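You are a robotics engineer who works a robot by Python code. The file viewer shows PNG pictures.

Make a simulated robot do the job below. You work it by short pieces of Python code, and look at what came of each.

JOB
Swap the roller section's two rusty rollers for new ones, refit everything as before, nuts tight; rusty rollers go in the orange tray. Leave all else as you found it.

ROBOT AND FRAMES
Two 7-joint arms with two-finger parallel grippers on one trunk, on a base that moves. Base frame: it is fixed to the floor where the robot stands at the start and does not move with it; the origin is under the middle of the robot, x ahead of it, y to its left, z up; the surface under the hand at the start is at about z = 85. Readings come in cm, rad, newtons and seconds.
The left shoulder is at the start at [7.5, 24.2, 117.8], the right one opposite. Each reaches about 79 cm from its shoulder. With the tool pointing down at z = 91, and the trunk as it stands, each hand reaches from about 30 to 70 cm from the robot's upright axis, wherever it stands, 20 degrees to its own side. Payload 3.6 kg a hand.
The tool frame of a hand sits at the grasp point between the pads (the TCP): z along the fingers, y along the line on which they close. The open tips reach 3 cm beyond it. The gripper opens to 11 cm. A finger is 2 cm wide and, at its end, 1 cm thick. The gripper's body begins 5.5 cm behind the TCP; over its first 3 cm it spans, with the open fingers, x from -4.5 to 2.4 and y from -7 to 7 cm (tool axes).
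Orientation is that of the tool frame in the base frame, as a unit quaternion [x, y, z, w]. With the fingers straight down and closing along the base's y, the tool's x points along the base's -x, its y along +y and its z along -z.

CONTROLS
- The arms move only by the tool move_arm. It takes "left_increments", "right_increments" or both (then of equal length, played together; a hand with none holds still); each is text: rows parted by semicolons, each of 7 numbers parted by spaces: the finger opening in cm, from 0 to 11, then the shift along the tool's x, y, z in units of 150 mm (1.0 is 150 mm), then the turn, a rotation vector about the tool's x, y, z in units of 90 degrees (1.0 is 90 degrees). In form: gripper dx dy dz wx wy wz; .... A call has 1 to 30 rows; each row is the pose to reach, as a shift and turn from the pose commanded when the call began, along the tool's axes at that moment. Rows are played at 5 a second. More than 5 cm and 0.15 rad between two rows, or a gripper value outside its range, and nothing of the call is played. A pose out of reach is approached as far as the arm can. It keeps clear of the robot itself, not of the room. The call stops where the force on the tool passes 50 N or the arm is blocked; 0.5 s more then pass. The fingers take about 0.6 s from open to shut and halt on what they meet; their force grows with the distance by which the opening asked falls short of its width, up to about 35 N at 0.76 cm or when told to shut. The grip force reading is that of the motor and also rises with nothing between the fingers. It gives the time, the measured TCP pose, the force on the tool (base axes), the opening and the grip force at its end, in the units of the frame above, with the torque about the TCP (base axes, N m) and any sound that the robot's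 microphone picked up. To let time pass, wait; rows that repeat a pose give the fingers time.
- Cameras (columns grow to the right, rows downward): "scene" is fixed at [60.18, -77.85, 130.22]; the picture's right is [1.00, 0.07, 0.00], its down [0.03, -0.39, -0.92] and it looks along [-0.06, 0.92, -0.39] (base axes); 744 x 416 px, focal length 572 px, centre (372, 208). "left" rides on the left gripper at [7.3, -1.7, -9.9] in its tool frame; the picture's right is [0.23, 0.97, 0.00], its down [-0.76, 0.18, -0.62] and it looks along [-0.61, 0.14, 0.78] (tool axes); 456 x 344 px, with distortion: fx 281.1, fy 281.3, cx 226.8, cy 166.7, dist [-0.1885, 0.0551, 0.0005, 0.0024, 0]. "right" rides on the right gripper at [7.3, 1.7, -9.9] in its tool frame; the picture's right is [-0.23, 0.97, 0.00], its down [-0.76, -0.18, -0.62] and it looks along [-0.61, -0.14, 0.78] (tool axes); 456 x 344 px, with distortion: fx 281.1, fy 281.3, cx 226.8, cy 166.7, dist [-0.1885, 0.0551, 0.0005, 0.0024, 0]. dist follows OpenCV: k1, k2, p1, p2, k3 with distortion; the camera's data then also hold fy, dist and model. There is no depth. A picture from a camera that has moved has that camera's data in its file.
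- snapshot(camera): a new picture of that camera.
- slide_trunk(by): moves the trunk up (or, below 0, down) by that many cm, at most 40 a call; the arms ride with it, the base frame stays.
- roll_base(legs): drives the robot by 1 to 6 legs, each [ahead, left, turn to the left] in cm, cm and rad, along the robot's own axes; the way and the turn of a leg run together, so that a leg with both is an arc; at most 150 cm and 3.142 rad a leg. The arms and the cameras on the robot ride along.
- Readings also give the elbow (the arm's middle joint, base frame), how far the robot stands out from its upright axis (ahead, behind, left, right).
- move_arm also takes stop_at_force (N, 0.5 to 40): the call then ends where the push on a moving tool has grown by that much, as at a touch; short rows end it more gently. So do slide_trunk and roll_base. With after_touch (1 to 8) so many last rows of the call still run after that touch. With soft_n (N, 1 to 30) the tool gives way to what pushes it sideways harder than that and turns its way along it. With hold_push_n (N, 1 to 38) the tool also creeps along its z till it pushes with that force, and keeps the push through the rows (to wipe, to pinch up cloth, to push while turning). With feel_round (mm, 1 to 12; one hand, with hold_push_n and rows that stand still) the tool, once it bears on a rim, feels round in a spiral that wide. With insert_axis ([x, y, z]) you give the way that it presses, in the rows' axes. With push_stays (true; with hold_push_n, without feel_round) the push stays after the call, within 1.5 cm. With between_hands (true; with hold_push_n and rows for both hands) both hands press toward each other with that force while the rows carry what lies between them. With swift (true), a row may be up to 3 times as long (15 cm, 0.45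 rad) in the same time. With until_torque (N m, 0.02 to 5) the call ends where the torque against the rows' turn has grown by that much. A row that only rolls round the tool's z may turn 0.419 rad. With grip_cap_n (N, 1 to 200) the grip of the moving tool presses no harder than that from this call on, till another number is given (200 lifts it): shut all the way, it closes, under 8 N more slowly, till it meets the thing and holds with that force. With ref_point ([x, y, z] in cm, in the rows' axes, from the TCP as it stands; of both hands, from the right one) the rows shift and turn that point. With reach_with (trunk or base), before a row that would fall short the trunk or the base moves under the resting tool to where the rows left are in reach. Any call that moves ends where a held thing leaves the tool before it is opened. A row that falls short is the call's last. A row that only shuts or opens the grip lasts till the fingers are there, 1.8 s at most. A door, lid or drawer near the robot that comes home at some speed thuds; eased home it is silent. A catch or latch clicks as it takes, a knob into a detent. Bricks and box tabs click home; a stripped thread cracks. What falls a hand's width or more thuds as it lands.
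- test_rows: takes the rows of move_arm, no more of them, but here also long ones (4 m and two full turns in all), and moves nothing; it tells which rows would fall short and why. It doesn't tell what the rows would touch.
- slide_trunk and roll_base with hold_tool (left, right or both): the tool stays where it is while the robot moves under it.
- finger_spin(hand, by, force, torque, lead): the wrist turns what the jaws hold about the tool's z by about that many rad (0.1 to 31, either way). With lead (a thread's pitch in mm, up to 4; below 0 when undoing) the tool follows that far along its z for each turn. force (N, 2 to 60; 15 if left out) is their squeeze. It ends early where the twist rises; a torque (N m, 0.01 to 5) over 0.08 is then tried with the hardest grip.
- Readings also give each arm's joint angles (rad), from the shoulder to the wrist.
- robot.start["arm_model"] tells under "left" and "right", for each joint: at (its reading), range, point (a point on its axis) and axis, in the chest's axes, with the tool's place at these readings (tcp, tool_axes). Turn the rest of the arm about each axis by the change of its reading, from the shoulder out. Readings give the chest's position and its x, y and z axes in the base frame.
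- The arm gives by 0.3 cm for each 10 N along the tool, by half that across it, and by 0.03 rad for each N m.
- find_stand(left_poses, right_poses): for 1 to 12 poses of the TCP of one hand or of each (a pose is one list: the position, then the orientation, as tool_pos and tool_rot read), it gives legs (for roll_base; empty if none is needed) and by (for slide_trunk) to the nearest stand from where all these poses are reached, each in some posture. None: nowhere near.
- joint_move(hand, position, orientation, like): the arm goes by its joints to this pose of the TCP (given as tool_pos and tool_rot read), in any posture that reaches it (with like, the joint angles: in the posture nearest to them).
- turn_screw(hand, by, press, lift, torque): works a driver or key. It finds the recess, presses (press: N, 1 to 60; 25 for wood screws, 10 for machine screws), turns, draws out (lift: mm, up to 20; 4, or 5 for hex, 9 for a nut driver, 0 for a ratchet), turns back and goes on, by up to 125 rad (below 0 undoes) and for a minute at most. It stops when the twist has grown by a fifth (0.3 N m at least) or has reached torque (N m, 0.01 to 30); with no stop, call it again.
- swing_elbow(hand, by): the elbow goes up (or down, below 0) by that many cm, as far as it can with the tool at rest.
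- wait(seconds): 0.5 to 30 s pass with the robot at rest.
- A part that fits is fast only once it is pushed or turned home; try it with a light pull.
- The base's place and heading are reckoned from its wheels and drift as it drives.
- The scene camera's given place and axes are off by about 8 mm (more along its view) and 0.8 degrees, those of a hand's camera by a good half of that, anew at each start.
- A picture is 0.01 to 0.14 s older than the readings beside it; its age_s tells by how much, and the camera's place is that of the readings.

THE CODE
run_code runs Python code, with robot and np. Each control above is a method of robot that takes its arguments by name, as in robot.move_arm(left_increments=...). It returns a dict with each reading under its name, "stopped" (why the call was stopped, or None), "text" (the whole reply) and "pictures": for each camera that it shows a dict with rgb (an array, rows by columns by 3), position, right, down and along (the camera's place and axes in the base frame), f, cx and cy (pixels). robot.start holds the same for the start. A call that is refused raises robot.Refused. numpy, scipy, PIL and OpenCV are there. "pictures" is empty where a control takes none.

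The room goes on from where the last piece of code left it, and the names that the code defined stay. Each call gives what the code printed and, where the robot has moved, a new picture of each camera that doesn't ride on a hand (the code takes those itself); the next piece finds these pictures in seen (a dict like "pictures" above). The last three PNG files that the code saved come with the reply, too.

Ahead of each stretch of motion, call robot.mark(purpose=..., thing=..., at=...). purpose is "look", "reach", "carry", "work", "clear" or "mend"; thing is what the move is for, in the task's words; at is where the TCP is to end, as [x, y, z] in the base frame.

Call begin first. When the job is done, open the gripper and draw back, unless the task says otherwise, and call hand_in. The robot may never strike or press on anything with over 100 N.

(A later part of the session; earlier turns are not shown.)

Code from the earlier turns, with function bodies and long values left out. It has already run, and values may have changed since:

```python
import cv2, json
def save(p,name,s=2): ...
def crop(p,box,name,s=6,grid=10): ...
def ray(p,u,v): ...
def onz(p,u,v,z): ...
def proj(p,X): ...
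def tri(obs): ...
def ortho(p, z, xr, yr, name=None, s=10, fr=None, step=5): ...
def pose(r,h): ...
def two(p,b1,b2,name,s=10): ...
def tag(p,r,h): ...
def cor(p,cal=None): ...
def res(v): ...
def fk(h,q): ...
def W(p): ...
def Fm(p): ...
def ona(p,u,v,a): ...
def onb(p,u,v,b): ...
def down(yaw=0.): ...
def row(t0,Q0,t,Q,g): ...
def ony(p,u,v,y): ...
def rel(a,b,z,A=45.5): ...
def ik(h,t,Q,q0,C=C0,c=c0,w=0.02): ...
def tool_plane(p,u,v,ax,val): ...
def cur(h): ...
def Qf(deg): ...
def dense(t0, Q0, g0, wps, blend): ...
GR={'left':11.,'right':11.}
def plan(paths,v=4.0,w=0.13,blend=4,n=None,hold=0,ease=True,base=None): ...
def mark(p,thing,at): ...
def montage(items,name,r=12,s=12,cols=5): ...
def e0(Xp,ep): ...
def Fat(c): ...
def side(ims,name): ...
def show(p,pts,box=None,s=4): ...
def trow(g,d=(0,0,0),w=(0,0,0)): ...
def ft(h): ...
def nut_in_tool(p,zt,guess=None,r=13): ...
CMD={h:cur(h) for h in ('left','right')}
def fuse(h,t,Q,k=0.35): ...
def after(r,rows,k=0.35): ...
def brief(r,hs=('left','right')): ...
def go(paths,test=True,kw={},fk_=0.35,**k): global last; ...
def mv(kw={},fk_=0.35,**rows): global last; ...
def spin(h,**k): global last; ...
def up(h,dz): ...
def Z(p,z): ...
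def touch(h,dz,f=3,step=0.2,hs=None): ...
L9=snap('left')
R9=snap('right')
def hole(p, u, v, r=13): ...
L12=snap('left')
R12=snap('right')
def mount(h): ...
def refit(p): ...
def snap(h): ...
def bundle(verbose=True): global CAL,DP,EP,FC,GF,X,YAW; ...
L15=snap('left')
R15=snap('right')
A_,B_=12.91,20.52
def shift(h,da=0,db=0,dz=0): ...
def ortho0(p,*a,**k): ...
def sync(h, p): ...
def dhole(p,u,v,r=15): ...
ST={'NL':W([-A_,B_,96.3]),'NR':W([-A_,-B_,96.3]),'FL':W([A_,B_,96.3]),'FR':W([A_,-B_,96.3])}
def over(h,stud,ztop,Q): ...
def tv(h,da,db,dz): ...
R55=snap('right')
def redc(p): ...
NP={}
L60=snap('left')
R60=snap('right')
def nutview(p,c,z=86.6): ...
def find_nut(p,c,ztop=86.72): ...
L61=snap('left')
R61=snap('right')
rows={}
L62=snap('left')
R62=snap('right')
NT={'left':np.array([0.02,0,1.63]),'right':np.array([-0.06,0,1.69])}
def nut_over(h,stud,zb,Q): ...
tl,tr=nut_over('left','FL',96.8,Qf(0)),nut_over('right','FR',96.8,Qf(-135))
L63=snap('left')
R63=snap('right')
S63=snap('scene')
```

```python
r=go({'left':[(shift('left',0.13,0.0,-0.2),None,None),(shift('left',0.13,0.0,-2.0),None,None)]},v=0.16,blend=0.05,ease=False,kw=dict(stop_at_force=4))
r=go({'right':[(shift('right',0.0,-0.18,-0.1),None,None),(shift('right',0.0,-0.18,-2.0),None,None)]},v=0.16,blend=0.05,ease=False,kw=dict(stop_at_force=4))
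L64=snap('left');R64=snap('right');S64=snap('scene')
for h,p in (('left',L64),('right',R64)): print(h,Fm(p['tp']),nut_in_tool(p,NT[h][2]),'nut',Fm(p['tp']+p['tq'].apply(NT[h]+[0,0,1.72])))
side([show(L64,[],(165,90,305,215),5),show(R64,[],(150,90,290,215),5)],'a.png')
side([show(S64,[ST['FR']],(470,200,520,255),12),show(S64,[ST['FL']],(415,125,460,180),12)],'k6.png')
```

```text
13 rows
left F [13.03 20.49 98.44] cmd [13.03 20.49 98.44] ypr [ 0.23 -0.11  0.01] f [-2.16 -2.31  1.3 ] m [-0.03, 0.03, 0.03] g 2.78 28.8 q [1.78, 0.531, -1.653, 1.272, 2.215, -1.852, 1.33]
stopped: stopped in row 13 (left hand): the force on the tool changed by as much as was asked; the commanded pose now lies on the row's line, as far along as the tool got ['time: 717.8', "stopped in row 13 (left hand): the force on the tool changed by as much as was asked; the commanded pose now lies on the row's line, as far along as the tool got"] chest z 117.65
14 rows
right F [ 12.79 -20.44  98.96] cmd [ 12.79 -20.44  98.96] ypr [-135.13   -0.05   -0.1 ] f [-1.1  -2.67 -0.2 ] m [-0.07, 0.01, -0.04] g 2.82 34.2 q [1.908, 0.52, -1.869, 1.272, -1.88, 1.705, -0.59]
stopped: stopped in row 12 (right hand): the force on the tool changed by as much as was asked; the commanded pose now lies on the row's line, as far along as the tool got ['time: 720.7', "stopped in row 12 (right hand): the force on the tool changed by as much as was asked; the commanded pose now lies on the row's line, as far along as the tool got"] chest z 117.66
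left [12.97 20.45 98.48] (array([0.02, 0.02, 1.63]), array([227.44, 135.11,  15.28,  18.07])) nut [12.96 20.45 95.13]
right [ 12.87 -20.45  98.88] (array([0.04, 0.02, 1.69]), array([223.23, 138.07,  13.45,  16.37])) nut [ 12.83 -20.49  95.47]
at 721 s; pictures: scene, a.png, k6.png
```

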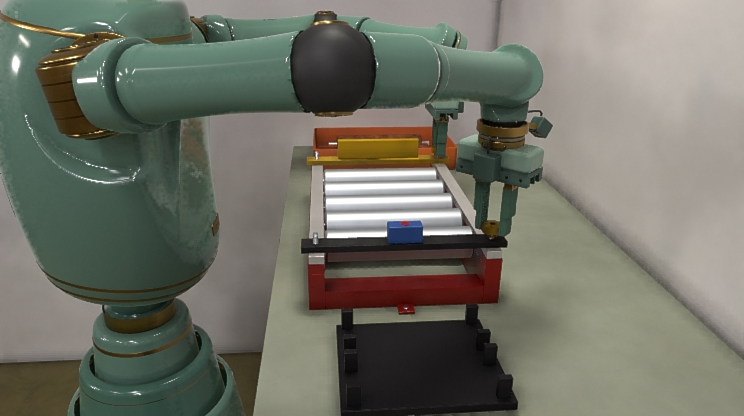

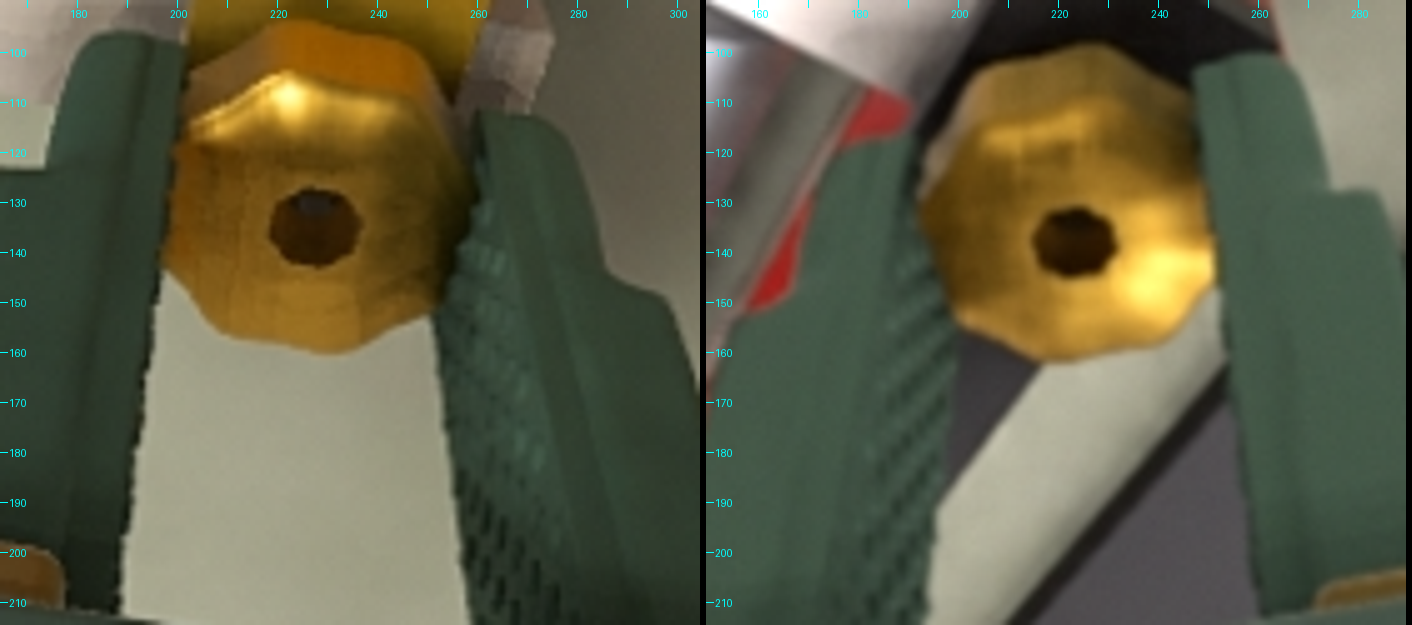

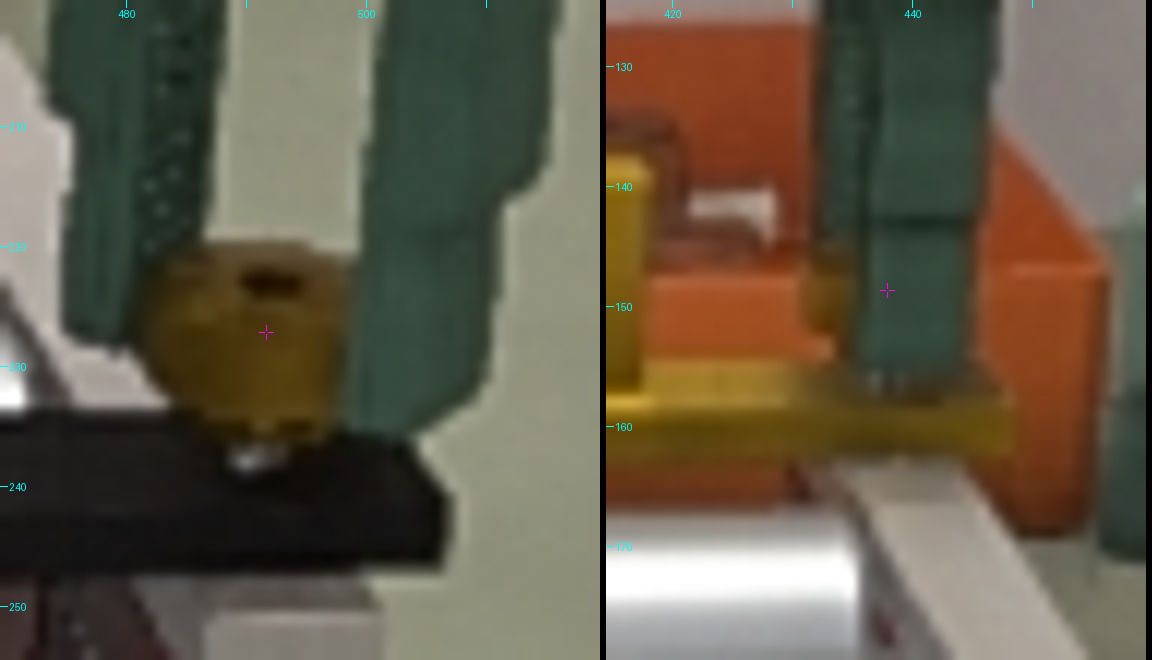

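```python
mark('work','far left nut',W([A_,B_,98.05]))
dl=tv('left',-0.04,-0.04,-0.05);dr=tv('right',-0.03,-0.06,-0.12)
r=mv(left=[trow(2.0,dl),trow(2.0,dl)],right=[trow(2.0,dr),trow(2.0,dr)])
r=spin('left',by=31,force=15,torque=0.8,lead=1.0); print(r['text'].split('chest axes')[1])
L65=snap('left');S65=snap('scene')
side([show(L65,[],(165,90,305,215),5),show(S65,[ST['FL']],(415,125,460,177),12)],'a.png')
```

```text
left F [13.02 20.48 98.44] cmd [13.   20.46 98.41] ypr [ 0.23 -0.11  0.12] f [2.75 0.81 0.8 ] m [-0.01, 0.01, 0.0] g 2.78 29.4 q [1.78, 0.531, -1.653, 1.274, 2.213, -1.852, 1.332]
right F [ 12.79 -20.44  98.96] cmd [ 12.77 -20.48  98.88] ypr [-135.13   -0.05   -0.1 ] f [-2.33 -2.79  2.2 ] m [-0.1, 0.08, 0.01] g 2.82 34.6 q [1.908, 0.52, -1.869, 1.274, -1.88, 1.705, -0.59]
stopped: None ['time: 721.1'] chest z 117.67
left F [12.97 20.39 98.08] cmd [12.97 20.39 98.08] ypr [109.32  -0.08  -0.31] f [-0.17 -0.48 -0.2 ] m [0.04, 0.04, 0.0] g 4.44 0.2 q [1.395, 0.443, -0.969, 1.272, 2.058, -2.417, -2.784]
stopped: None ['time: 779.6', 'fingers rolled: 20.071', 'strokes: 7'] chest z 117.67
: [[0.9774, 0.1409, -0.1573], [-0.1426, 0.9898, 0.0003], [0.1558, 0.0221, 0.9875]]
fingers rolled: 20.071
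strokes: 7
at 780 s; pictures: scene, a.png
```

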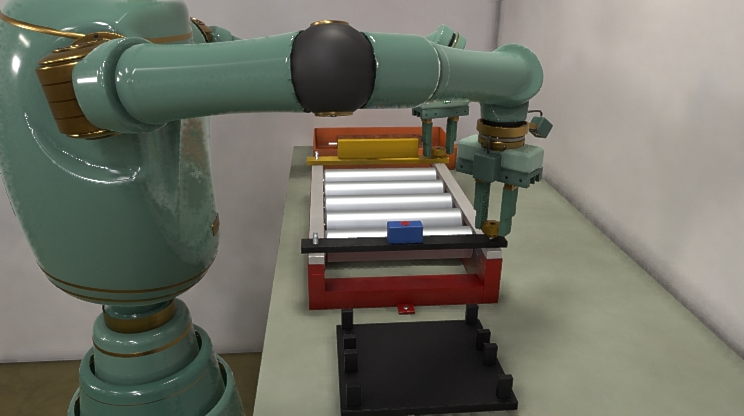

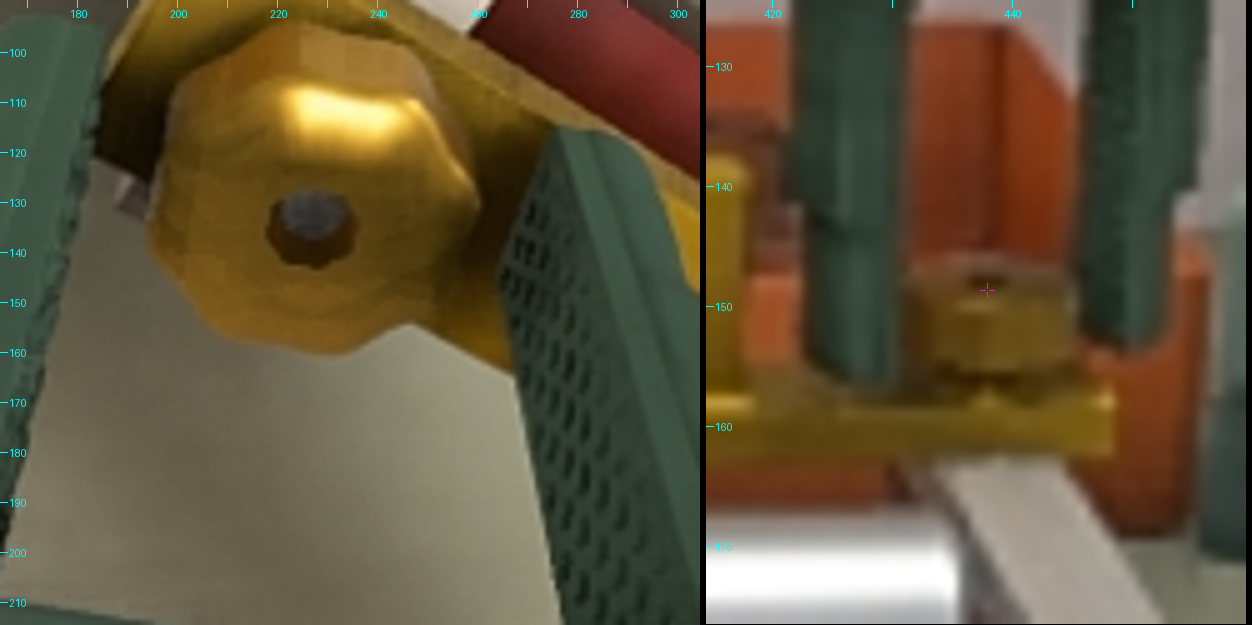

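```python
r=spin('left',by=20,force=15,torque=0.8,lead=1.0); print(r['text'].split('chest axes')[1])
L66=snap('left');S66=snap('scene')
side([show(L12,[],(165,90,305,215),4),show(L66,[],(165,90,305,215),4),show(S66,[ST['FL']],(415,125,460,170),11)],'a.png')
```

```text
left F [12.96 20.32 98.4 ] cmd [12.96 20.32 98.4 ] ypr [-173.45    0.57   -0.07] f [0.01 0.1  0.1 ] m [0.0, 0.02, -0.01] g 4.38 0.0 q [1.531, 0.489, -1.213, 1.251, 2.107, -2.213, -1.534]
stopped: the twist at the wrist rose to the torque asked for ['time: 833.5', 'fingers rolled: 11.03', 'strokes: 6', 'stopped: the twist at the wrist rose to the torque asked for'] chest z 117.67
: [[0.9774, 0.1408, -0.1573], [-0.1426, 0.9898, 0.0003], [0.1558, 0.0221, 0.9875]]
fingers rolled: 11.03
strokes: 6
stopped: the twist at the wrist rose to the torque asked for
at 834 s; pictures: scene, a.png
```

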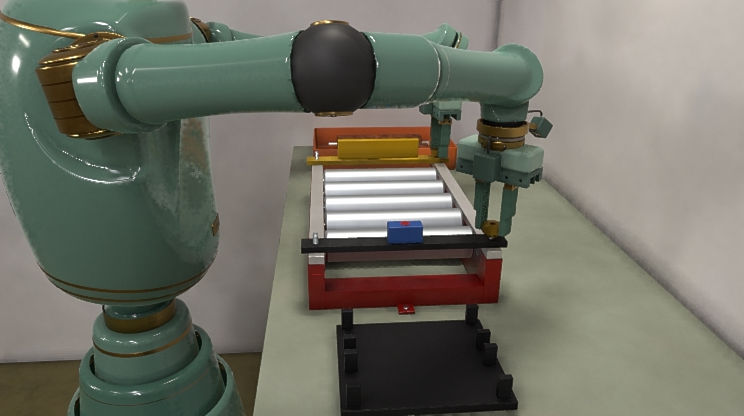

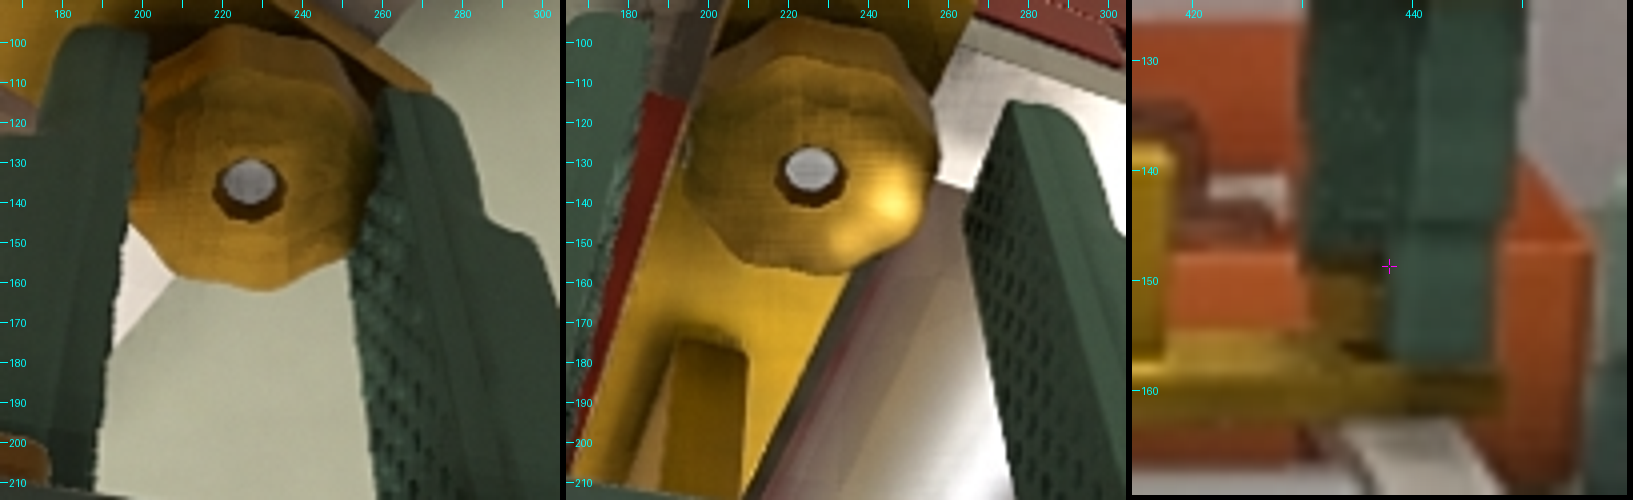

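```python
mark('work','far right nut',W([A_,-B_,98.3]))
r=spin('right',by=31,force=15,torque=0.8,lead=1.0)
R65=snap('right');S65=snap('scene')
side([show(R12,[],(150,90,290,215),4),show(R65,[],(150,90,290,215),4),show(S65,[ST['FR']],(470,205,515,250),11)],'a.png')
```

```text
right F [ 12.86 -20.46  98.46] cmd [ 12.86 -20.46  98.46] ypr [14.58  0.36 -0.54] f [-0.25  0.34 -0.3 ] m [-0.02, 0.01, -0.03] g 4.44 0.1 q [1.707, 0.538, -1.525, 1.271, -2.246, 1.967, 2.974]
stopped: None ['time: 891.4', 'fingers rolled: 19.373', 'strokes: 7'] chest z 117.68
at 891 s; pictures: scene, a.png
```

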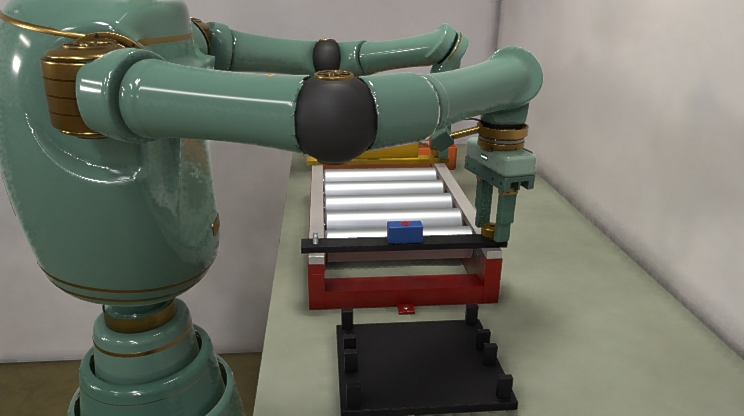

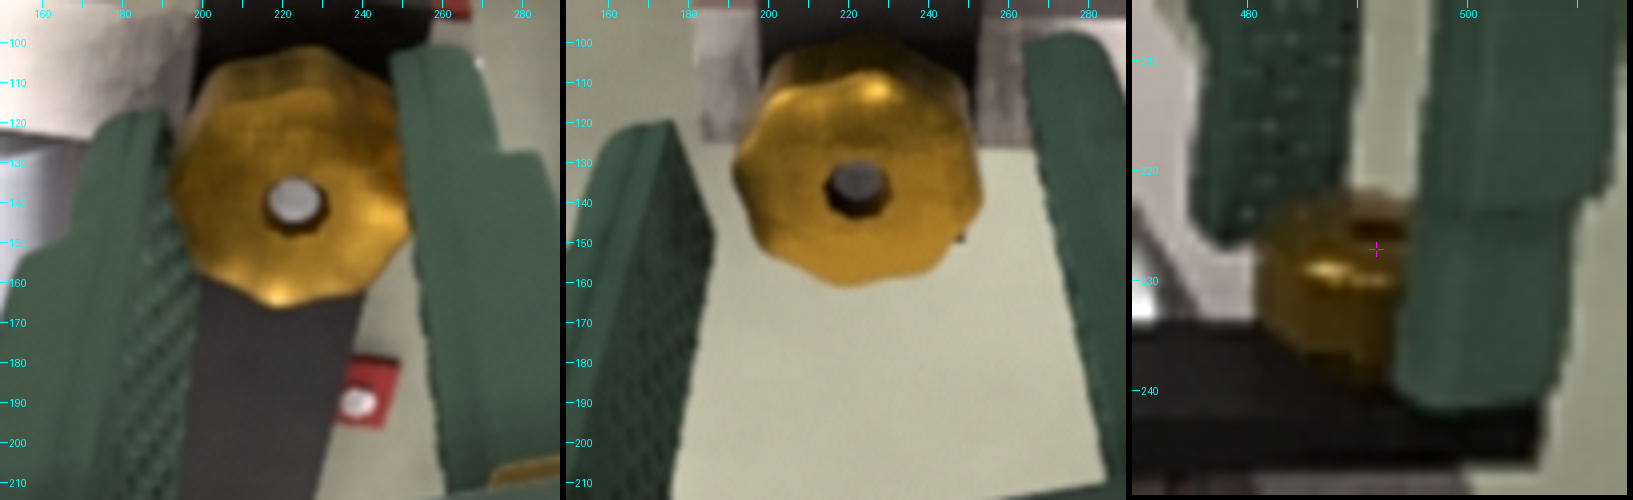

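```python
r=spin('right',by=20,force=15,torque=0.8,lead=1.0)
R66=snap('right');S66=snap('scene')
side([show(R12,[],(150,90,290,215),4),show(R66,[],(150,90,290,215),4),show(S66,[ST['FR']],(470,205,515,250),11)],'a.png')
```

```text
right F [ 12.96 -20.53  98.63] cmd [ 12.96 -20.53  98.63] ypr [161.64   1.05  -0.14] f [0.77 1.1  0.6 ] m [0.02, 0.01, -0.02] g 4.34 0.0 q [1.862, 0.525, -1.801, 1.26, -1.946, 1.765, 0.483]
stopped: it turns too hard, or the strokes slip, at about 0.69 N m ['time: 941.8', 'fingers rolled: 6.51', 'strokes: 6', 'stopped: it turns too hard, or the strokes slip, at about 0.69 N m'] chest z 117.68
at 942 s; pictures: scene, a.png
```

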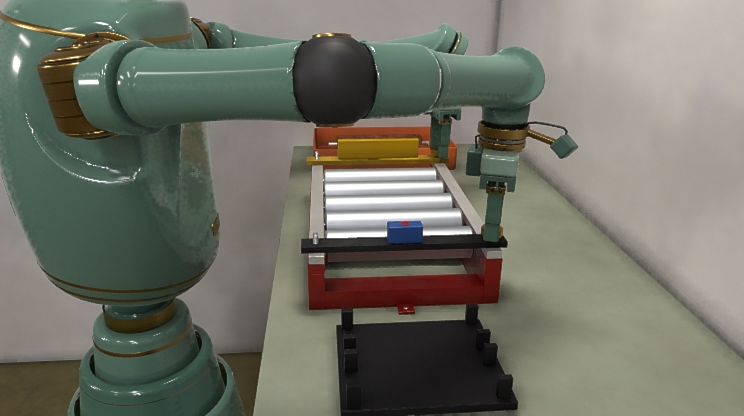

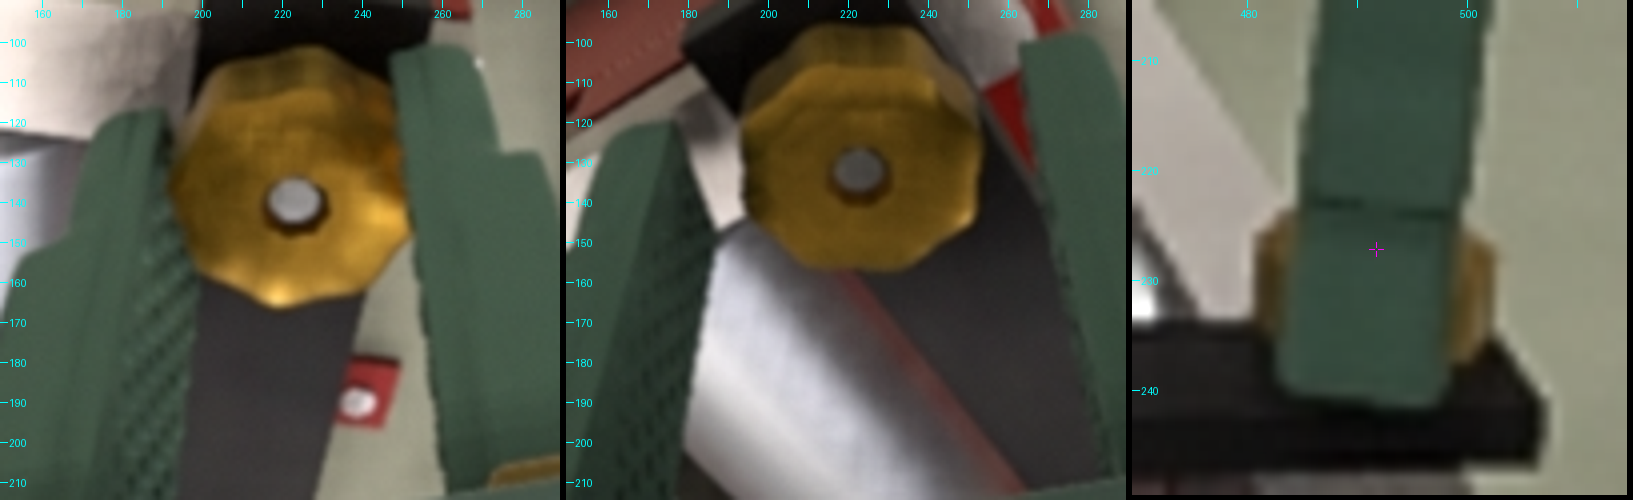

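```python
side([nutview(L9,NP['nNL']),nutview(R9,NP['nNR']),nutview(R55,NP['nNR'])],'u2.png')
side([nutview(L66,ST['FL'],96.3),nutview(R66,ST['FR'],96.3)],'u3.png')
```

```text
at 942 s; pictures: u2.png, u3.png
```

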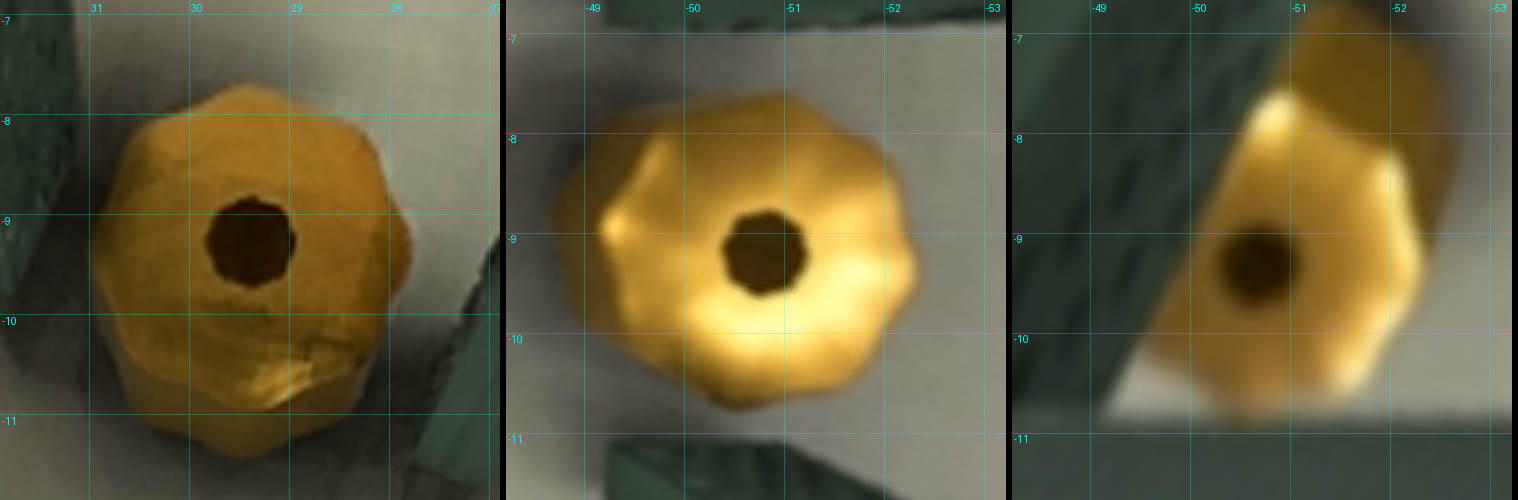

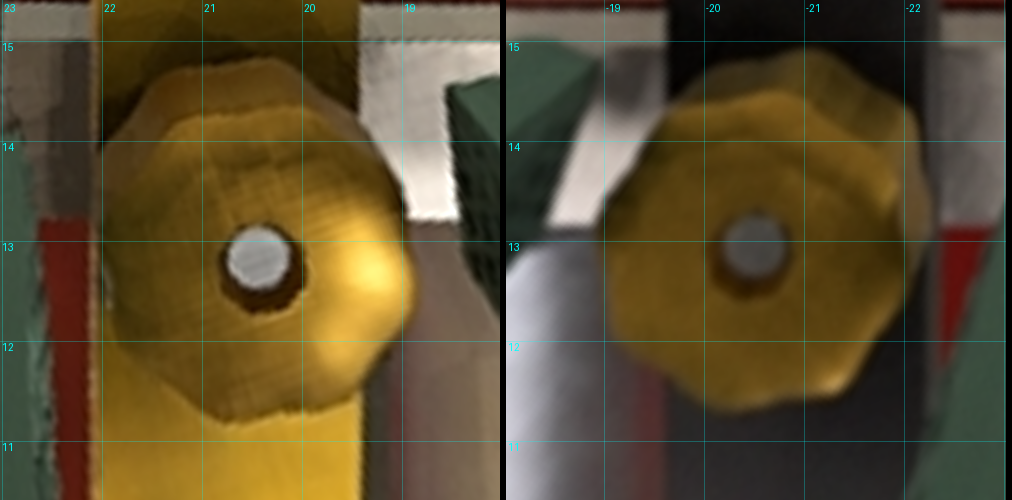

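```python
GR['left']=4.4;GR['right']=4.4
mark('reach','near nuts',Z(NP['nNL'],88.35))
r=go({'left':[(up('left',2.2),CMD['left'][1],None),(up('left',6),None,None),(Z(NP['nNL'],104),Qf(-112.5),None),(Z(NP['nNL'],91.5),None,None)],
      'right':[(up('right',2.2),CMD['right'][1],None),(up('right',5),None,None),(Z(NP['nNR'],103),Qf(-120.5),None),(Z(NP['nNR'],91.5),None,None)]},v=3.8,blend=4)
L67=snap('left');R67=snap('right');S67=snap('scene'); print(Fm(L67['tp']),Fm(R67['tp']))
side([nutview(L67,NP['nNL']),nutview(R67,NP['nNR'])],'u2.png')
for p,n in ((L67,'nNL'),(R67,'nNR')): c,hh=find_nut(p,NP[n]); print(Fm(c),hh); NP[n]=(NP[n]+c)/2
```

```text
16 rows
left F [-9.47 29.63 91.47] cmd [-9.39 29.48 91.49] ypr [-112.64    0.21    0.27] f [0.31 0.06 0.3 ] m [0.0, -0.01, 0.03] g 4.38 0.0 q [1.485, 1.232, -1.559, 2.279, 1.915, -1.766, -0.358]
right F [ -9.4  -50.73  91.09] cmd [ -9.25 -50.72  91.36] ypr [-120.53   -0.03    0.16] f [-0.93  0.54  0.9 ] m [0.01, 0.01, -0.01] g 4.34 0.1 q [2.121, 1.621, -2.175, 1.864, -2.143, 1.642, -1.278]
stopped: None ['time: 945.4'] chest z 117.69
[-9.53 29.69 91.44] [ -9.34 -50.77  91.15]
[-9.35 29.47 86.72] (230.62973022460938, 109.42572021484375, 13.18054485321045, 14.757579803466797)
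[ -9.27 -50.81  86.72] (224.7755889892578, 112.72932434082031, 20.113672256469727, 21.62655258178711)
at 945 s; pictures: scene, u2.png
```

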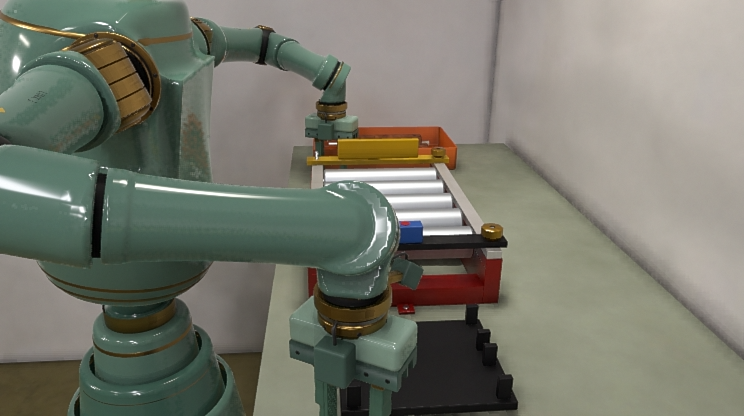

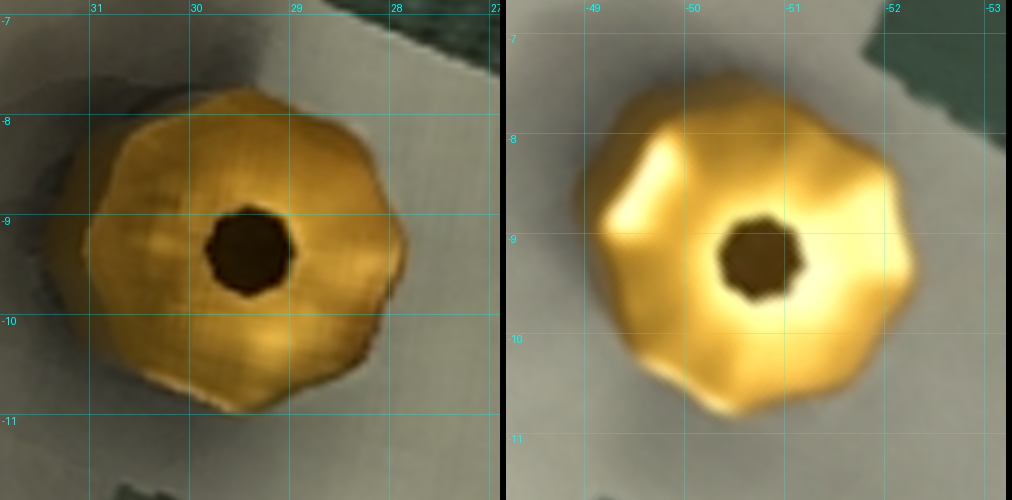

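```python
def hole_dark(p,u,v,r=14):
    x0,y0=int(u)-r,int(v)-r; c=p['rgb'][y0:y0+2*r+1,x0:x0+2*r+1,0].astype(np.float32); c=cv2.resize(c,None,fx=4,fy=4,interpolation=cv2.INTER_CUBIC)
    lo=np.percentile(c,5); hi=np.percentile(c,55); m=(c<(lo+hi)/2).astype(np.uint8)
    n,lab,stt,cen=cv2.connectedComponentsWithStats(m); k=1+np.argmin([np.linalg.norm(cen[i]-4*r)+(1e3 if stt[i,4]<800 else 0) for i in range(1,n)])
    return x0+(cen[k][0]+.5)/4-.5,y0+(cen[k][1]+.5)/4-.5,stt[k,2]/4,stt[k,3]/4
def nut_in_tool(p,zt):
    g=proj(cor(p),p['tp']+p['tq'].apply([0,0,zt])); hh=hole_dark(p,g[0],g[1],16); hh=hole_dark(p,hh[0],hh[1]); return tool_plane(p,hh[0],hh[1],2,zt),np.round(hh,2)
print(nut_in_tool(L62,1.61),nut_in_tool(R62,1.71))
sync('left',L67);sync('right',R67)
r=go({'left':[(W([-9.36,29.43,88.38]),Qf(-112.5),None)],'right':[(W([-9.22,-50.73,88.38]),Qf(-120.5),None)]},v=1.3)
L68=snap('left');R68=snap('right'); rows={}
for h,p in (('left',L68),('right',R68)):
    d,hh=nut_in_tool(p,p['tp'][2]-86.72); print(h,Fm(p['tp']),d,hh); assert abs(d[0])<0.5 and abs(d[1])<0.5
    dd=(d[0]*0.9,d[1]*0.8,(p['tp'][2]-88.3)*0.8); rows[h]=[trow(3.7,dd),trow(2.0,dd),trow(2.0,dd)]
r=mv(**rows)
L69=snap('left');R69=snap('right')
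for h,p in (('left',L69),('right',R69)): 
    NT[h],hh=nut_in_tool(p,p['tp'][2]-86.72); NT[h][1]=0; print(h,Fm(p['tp']),NT[h],hh)
side([show(L69,[],(165,90,305,215),5),show(R69,[],(150,90,290,215),5)],'a.png')
```

```text
(array([0.04, 0.02, 1.61]), array([227.52, 135.09,  18.25,  15.5 ])) (array([-0.08, -0.01,  1.71]), array([223.14, 139.97,  17.  ,  14.  ]))
5 rows
left F [-9.22 29.18 88.31] cmd [-9.31 29.34 88.36] ypr [-112.64    0.21    0.27] f [ 0.3  -0.04 -0.1 ] m [0.0, -0.02, 0.04] g 4.38 0.1 q [1.408, 1.201, -1.576, 2.238, 1.806, -1.695, -0.386]
right F [ -9.27 -50.74  88.38] cmd [ -9.24 -50.73  88.38] ypr [-120.53   -0.03    0.16] f [0.13 0.18 0.2 ] m [0.0, 0.0, 0.01] g 4.34 0.0 q [2.059, 1.588, -2.218, 1.834, -2.096, 1.506, -1.218]
stopped: None ['time: 946.8'] chest z 117.69
left [-9.22 29.32 88.36] [ 0.04 -0.13  1.64] [224.49 134.05  18.    15.75]
right [ -9.24 -50.76  88.33] [ 0.09 -0.01  1.61] [222.35 138.22  17.25  14.25]
left F [-9.26 29.39 88.39] cmd [-9.35 29.41 88.34] ypr [-112.64   -0.2     0.3 ] f [0.13 0.18 0.2 ] m [0.04, -0.01, 0.03] g 2.82 28.2 q [1.403, 1.208, -1.574, 2.246, 1.791, -1.686, -0.389]
right F [ -9.12 -50.5   88.31] cmd [ -9.17 -50.61  88.34] ypr [-120.28   -0.29    0.19] f [ 0.69 -0.1  -0.2 ] m [0.01, 0.06, -0.02] g 2.83 29.3 q [2.058, 1.588, -2.217, 1.838, -2.098, 1.499, -1.21]
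stopped: None ['time: 947.6'] chest z 117.68
left [-9.25 29.48 88.41] [-0.03  0.    1.69] [227.49 135.37  18.5   15.75]
right [ -9.08 -50.58  88.34] [-0.07  0.    1.62] [222.91 140.83  16.75  14.25]
at 948 s; pictures: scene, a.png
```

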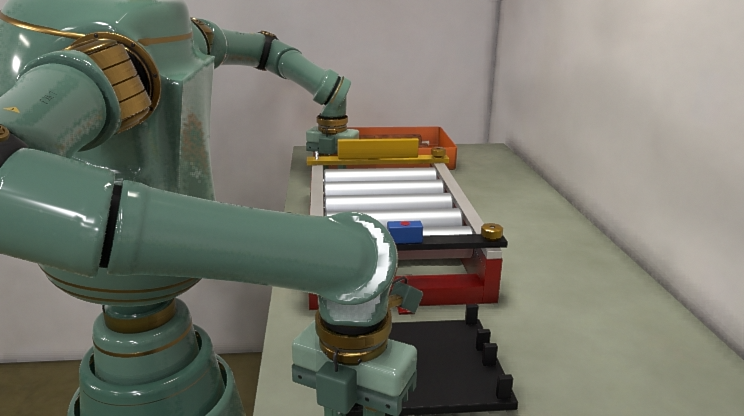

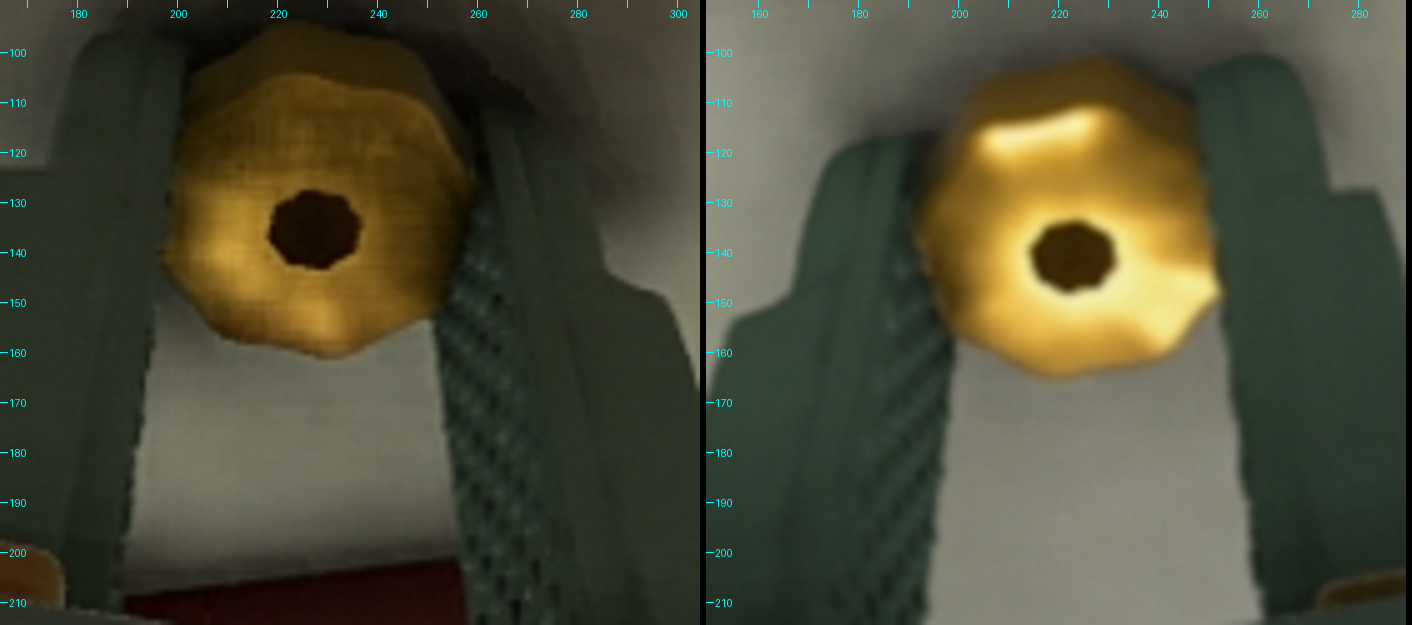

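```python
mark('carry','near nuts',W([-A_,B_,98.5]))
tl,tr=nut_over('left','NL',96.8,Qf(-112.5)),nut_over('right','NR',96.8,Qf(-120.5))
r=go({'left':[(Z(CMD['left'][0],103),None,None),(Z(tl,103),Qf(-112.5),None),(tl,None,None)],'right':[(Z(CMD['right'][0],103),None,None),(Z(tr,103),Qf(-120.5),None),(tr,None,None)]},v=2.6,blend=3)
L70=snap('left');R70=snap('right');S70=snap('scene')
for h,p in (('left',L70),('right',R70)): print(h,Fm(p['tp']),nut_in_tool(p,NT[h][2]),'nut',Fm(p['tp']+p['tq'].apply(NT[h]+[0,0,1.72])))
side([ortho0(L70,94.7,(-17,-8),(16,25),None,75,step=1),ortho0(R70,94.7,(-17,-8),(-25,-16),None,75,step=1)],'u2.png')
side([show(S70,[ST['NR'],ST['NR']+[0,0,2.2]],(292,202,342,257),12),show(S70,[ST['NL']],(295,125,340,180),12)],'k6.png')
```

```text
20 rows
left F [-12.63  20.59 100.16] cmd [-12.81  20.56 100.19] ypr [-112.48    0.2    -0.3 ] f [ 0.24  0.27 -1.1 ] m [0.02, -0.02, 0.02] g 2.82 28.2 q [1.772, 0.99, -1.545, 2.435, 2.267, -1.939, 0.115]
right F [-12.68 -20.51  99.87] cmd [-12.81 -20.48 100.05] ypr [-120.53   -0.29    0.19] f [ 0.31 -0.65 -1.  ] m [0.01, -0.05, 0.01] g 2.83 29.3 q [1.969, 1.0, -1.775, 2.443, -2.04, 1.772, -0.164]
stopped: None ['time: 952.1'] chest z 117.74
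left [-12.73  20.66 100.2 ] (array([-0.02,  0.03,  1.69]), array([227.54, 135.33,  18.25,  15.75])) nut [-12.75  20.62  96.79]
right [-12.68 -20.54  99.85] (array([-0.07, -0.02,  1.62]), array([222.79, 140.85,  16.5 ,  13.75])) nut [-12.71 -20.59  96.51]
at 952 s; pictures: scene, u2.png, k6.png
```

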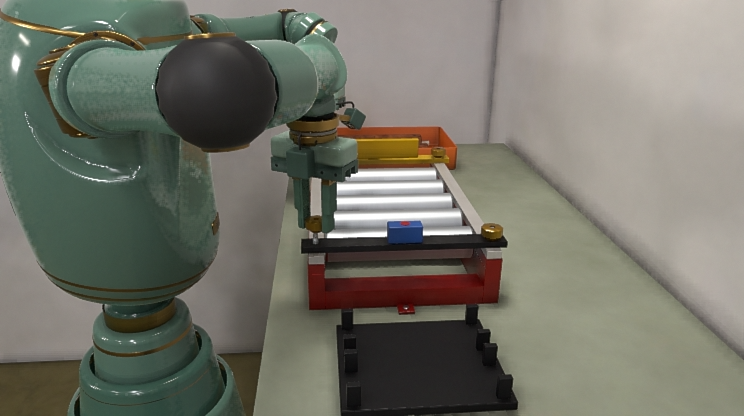

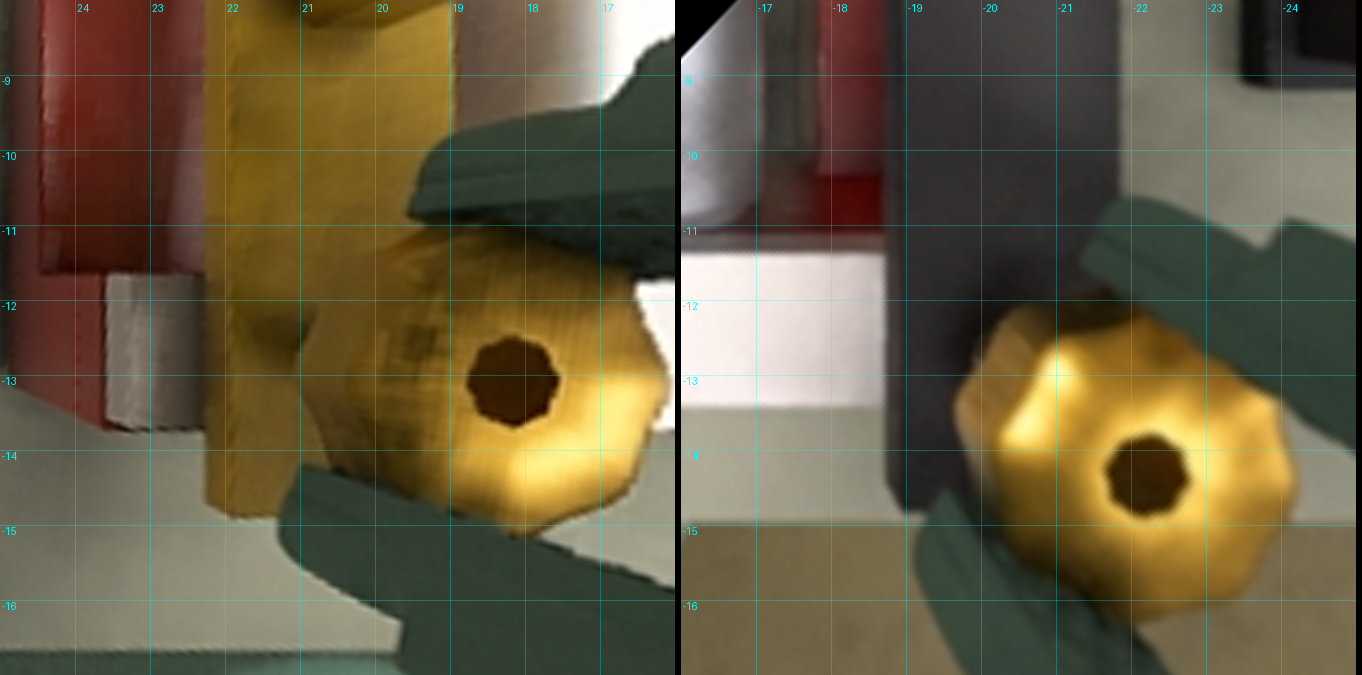

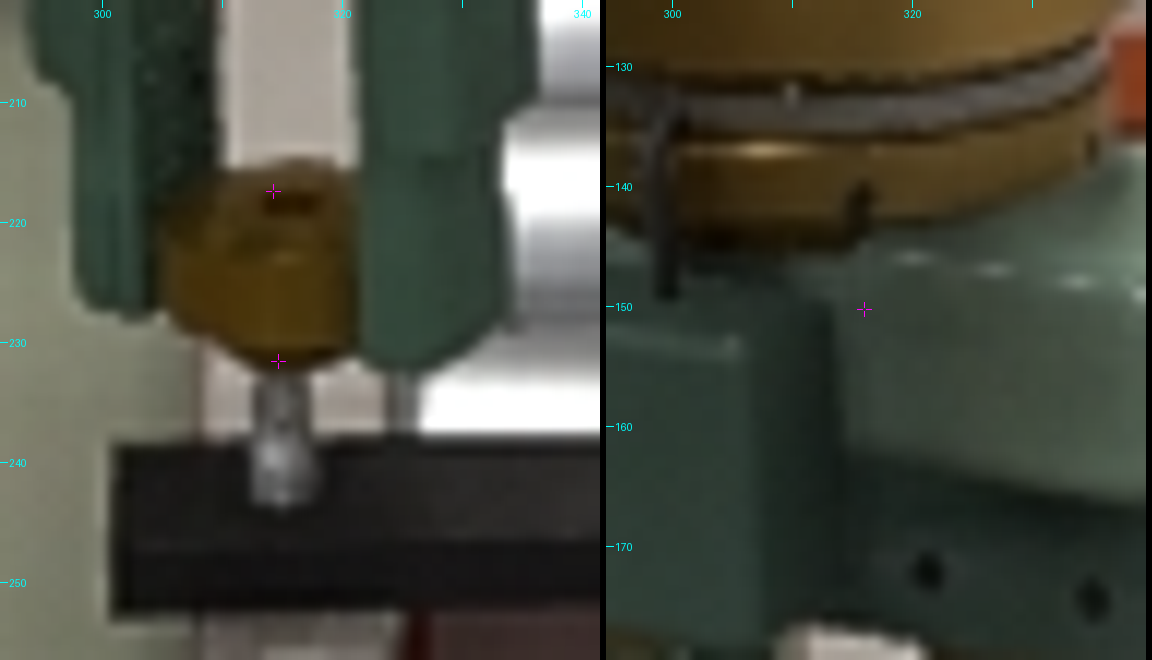

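```python
r=go({'left':[(shift('left',-0.14,-0.07,-0.15),None,None),(shift('left',-0.14,-0.07,-2.0),None,None)]},v=0.16,blend=0.05,ease=False,kw=dict(stop_at_force=4))
r=go({'right':[(shift('right',-0.15,0.03,0.0),None,None),(shift('right',-0.15,0.03,-1.8),None,None)]},v=0.14,blend=0.05,ease=False,kw=dict(stop_at_force=4))
L71=snap('left');R71=snap('right');S71=snap('scene')
for h,p in (('left',L71),('right',R71)): print(h,Fm(p['tp']),nut_in_tool(p,NT[h][2]),'nut',Fm(p['tp']+p['tq'].apply(NT[h]+[0,0,1.72])))
side([show(L71,[],(165,90,305,215),4),show(R71,[],(150,90,290,215),4),show(S71,[ST['NR']],(295,210,335,255),10)],'a.png')
```

```text
13 rows
left F [-12.92  20.46  98.45] cmd [-12.92  20.46  98.45] ypr [-112.48    0.11   -0.23] f [ 1.6  -0.84 -1.8 ] m [-0.01, -0.04, 0.0] g 2.82 28.1 q [1.719, 0.983, -1.559, 2.442, 2.194, -1.916, 0.117]
stopped: stopped in row 13 (left hand): the force on the tool changed by as much as was asked; the commanded pose now lies on the row's line, as far along as the tool got ['time: 955.3', "stopped in row 13 (left hand): the force on the tool changed by as much as was asked; the commanded pose now lies on the row's line, as far along as the tool got"] chest z 117.73
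14 rows
right F [-12.92 -20.45  98.93] cmd [-12.92 -20.45  98.93] ypr [-120.53   -0.38    0.26] f [ 0.36  1.06 -0.2 ] m [0.0, 0.01, 0.0] g 2.83 28.7 q [1.95, 1.0, -1.785, 2.452, -2.063, 1.756, -0.147]
stopped: stopped in row 9 (right hand): the force on the tool changed by as much as was asked; the commanded pose now lies on the row's line, as far along as the tool got ['time: 957.5', "stopped in row 9 (right hand): the force on the tool changed by as much as was asked; the commanded pose now lies on the row's line, as far along as the tool got"] chest z 117.73
left [-12.94  20.5   98.47] (array([-0.03,  0.03,  1.69]), array([227.54, 135.39,  18.25,  15.5 ])) nut [-12.96  20.46  95.06]
right [-12.95 -20.53  98.96] (array([-0.07, -0.02,  1.62]), array([222.84, 140.87,  16.5 ,  13.75])) nut [-12.97 -20.58  95.62]
at 957 s; pictures: scene, a.png
```

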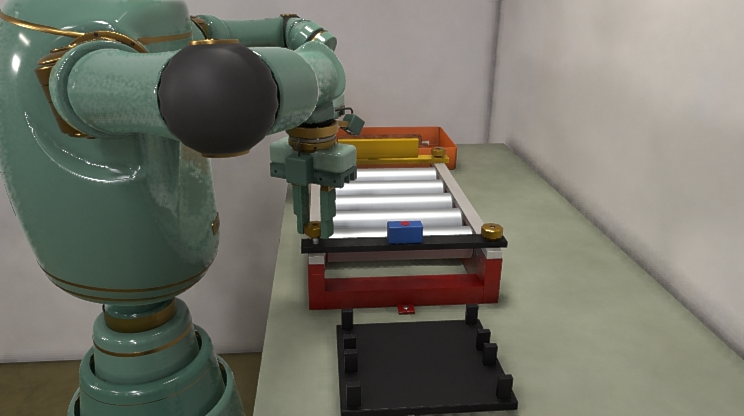

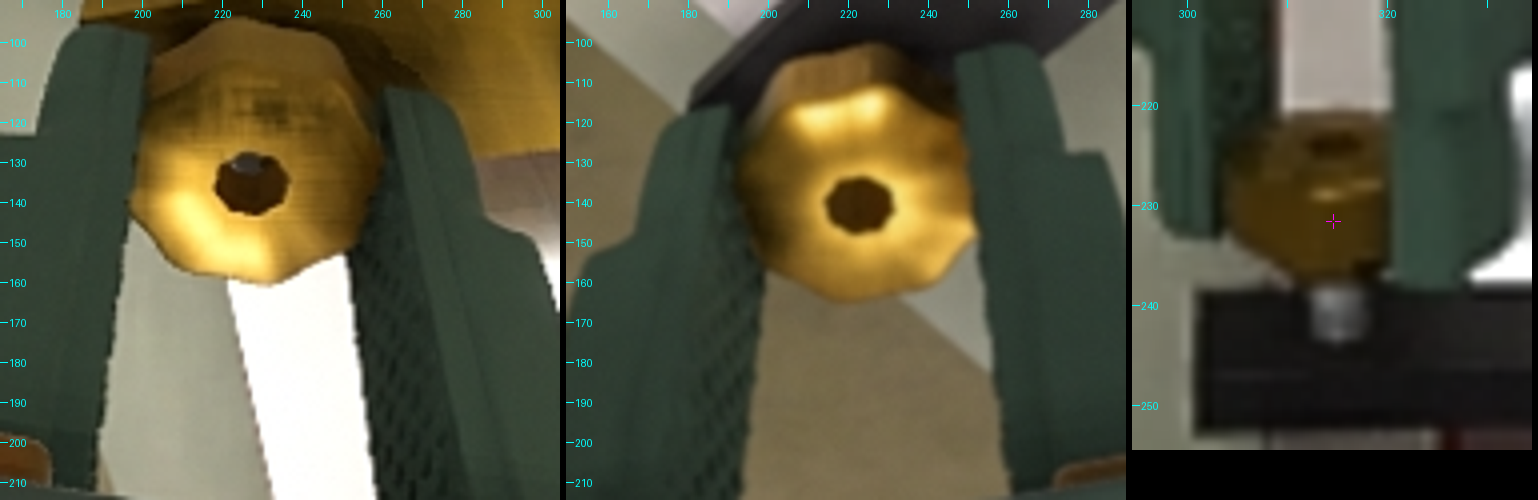

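```python
r=go({'right':[(shift('right',0.02,0.05,-0.05),None,None),(shift('right',0.02,0.05,-0.8),None,None)]},v=0.12,blend=0.02,ease=False,kw=dict(stop_at_force=6))
R72=snap('right');S72=snap('scene'); p=R72;h='right'
print(h,Fm(p['tp']),nut_in_tool(p,NT[h][2]),'nut',Fm(p['tp']+p['tq'].apply(NT[h]+[0,0,1.72])))
side([show(R72,[],(150,90,290,215),4),show(S72,[ST['NR']],(295,210,335,255),10)],'a.png')
```

```text
7 rows
right F [-12.93 -20.44  98.51] cmd [-12.93 -20.44  98.51] ypr [-120.28   -0.1     0.06] f [ 0.95 -0.44 -2.1 ] m [-0.05, 0.09, -0.03] g 2.83 28.6 q [1.934, 0.997, -1.792, 2.45, -2.079, 1.747, -0.14]
stopped: stopped in row 7 (right hand): the force on the tool changed by as much as was asked; the commanded pose now lies on the row's line, as far along as the tool got ['time: 959.5', "stopped in row 7 (right hand): the force on the tool changed by as much as was asked; the commanded pose now lies on the row's line, as far along as the tool got"] chest z 117.7
right [-12.88 -20.49  98.48] (array([-0.07, -0.02,  1.62]), array([222.91, 140.83,  16.25,  13.75])) nut [-12.91 -20.54  95.14]
at 960 s; pictures: scene, a.png
```

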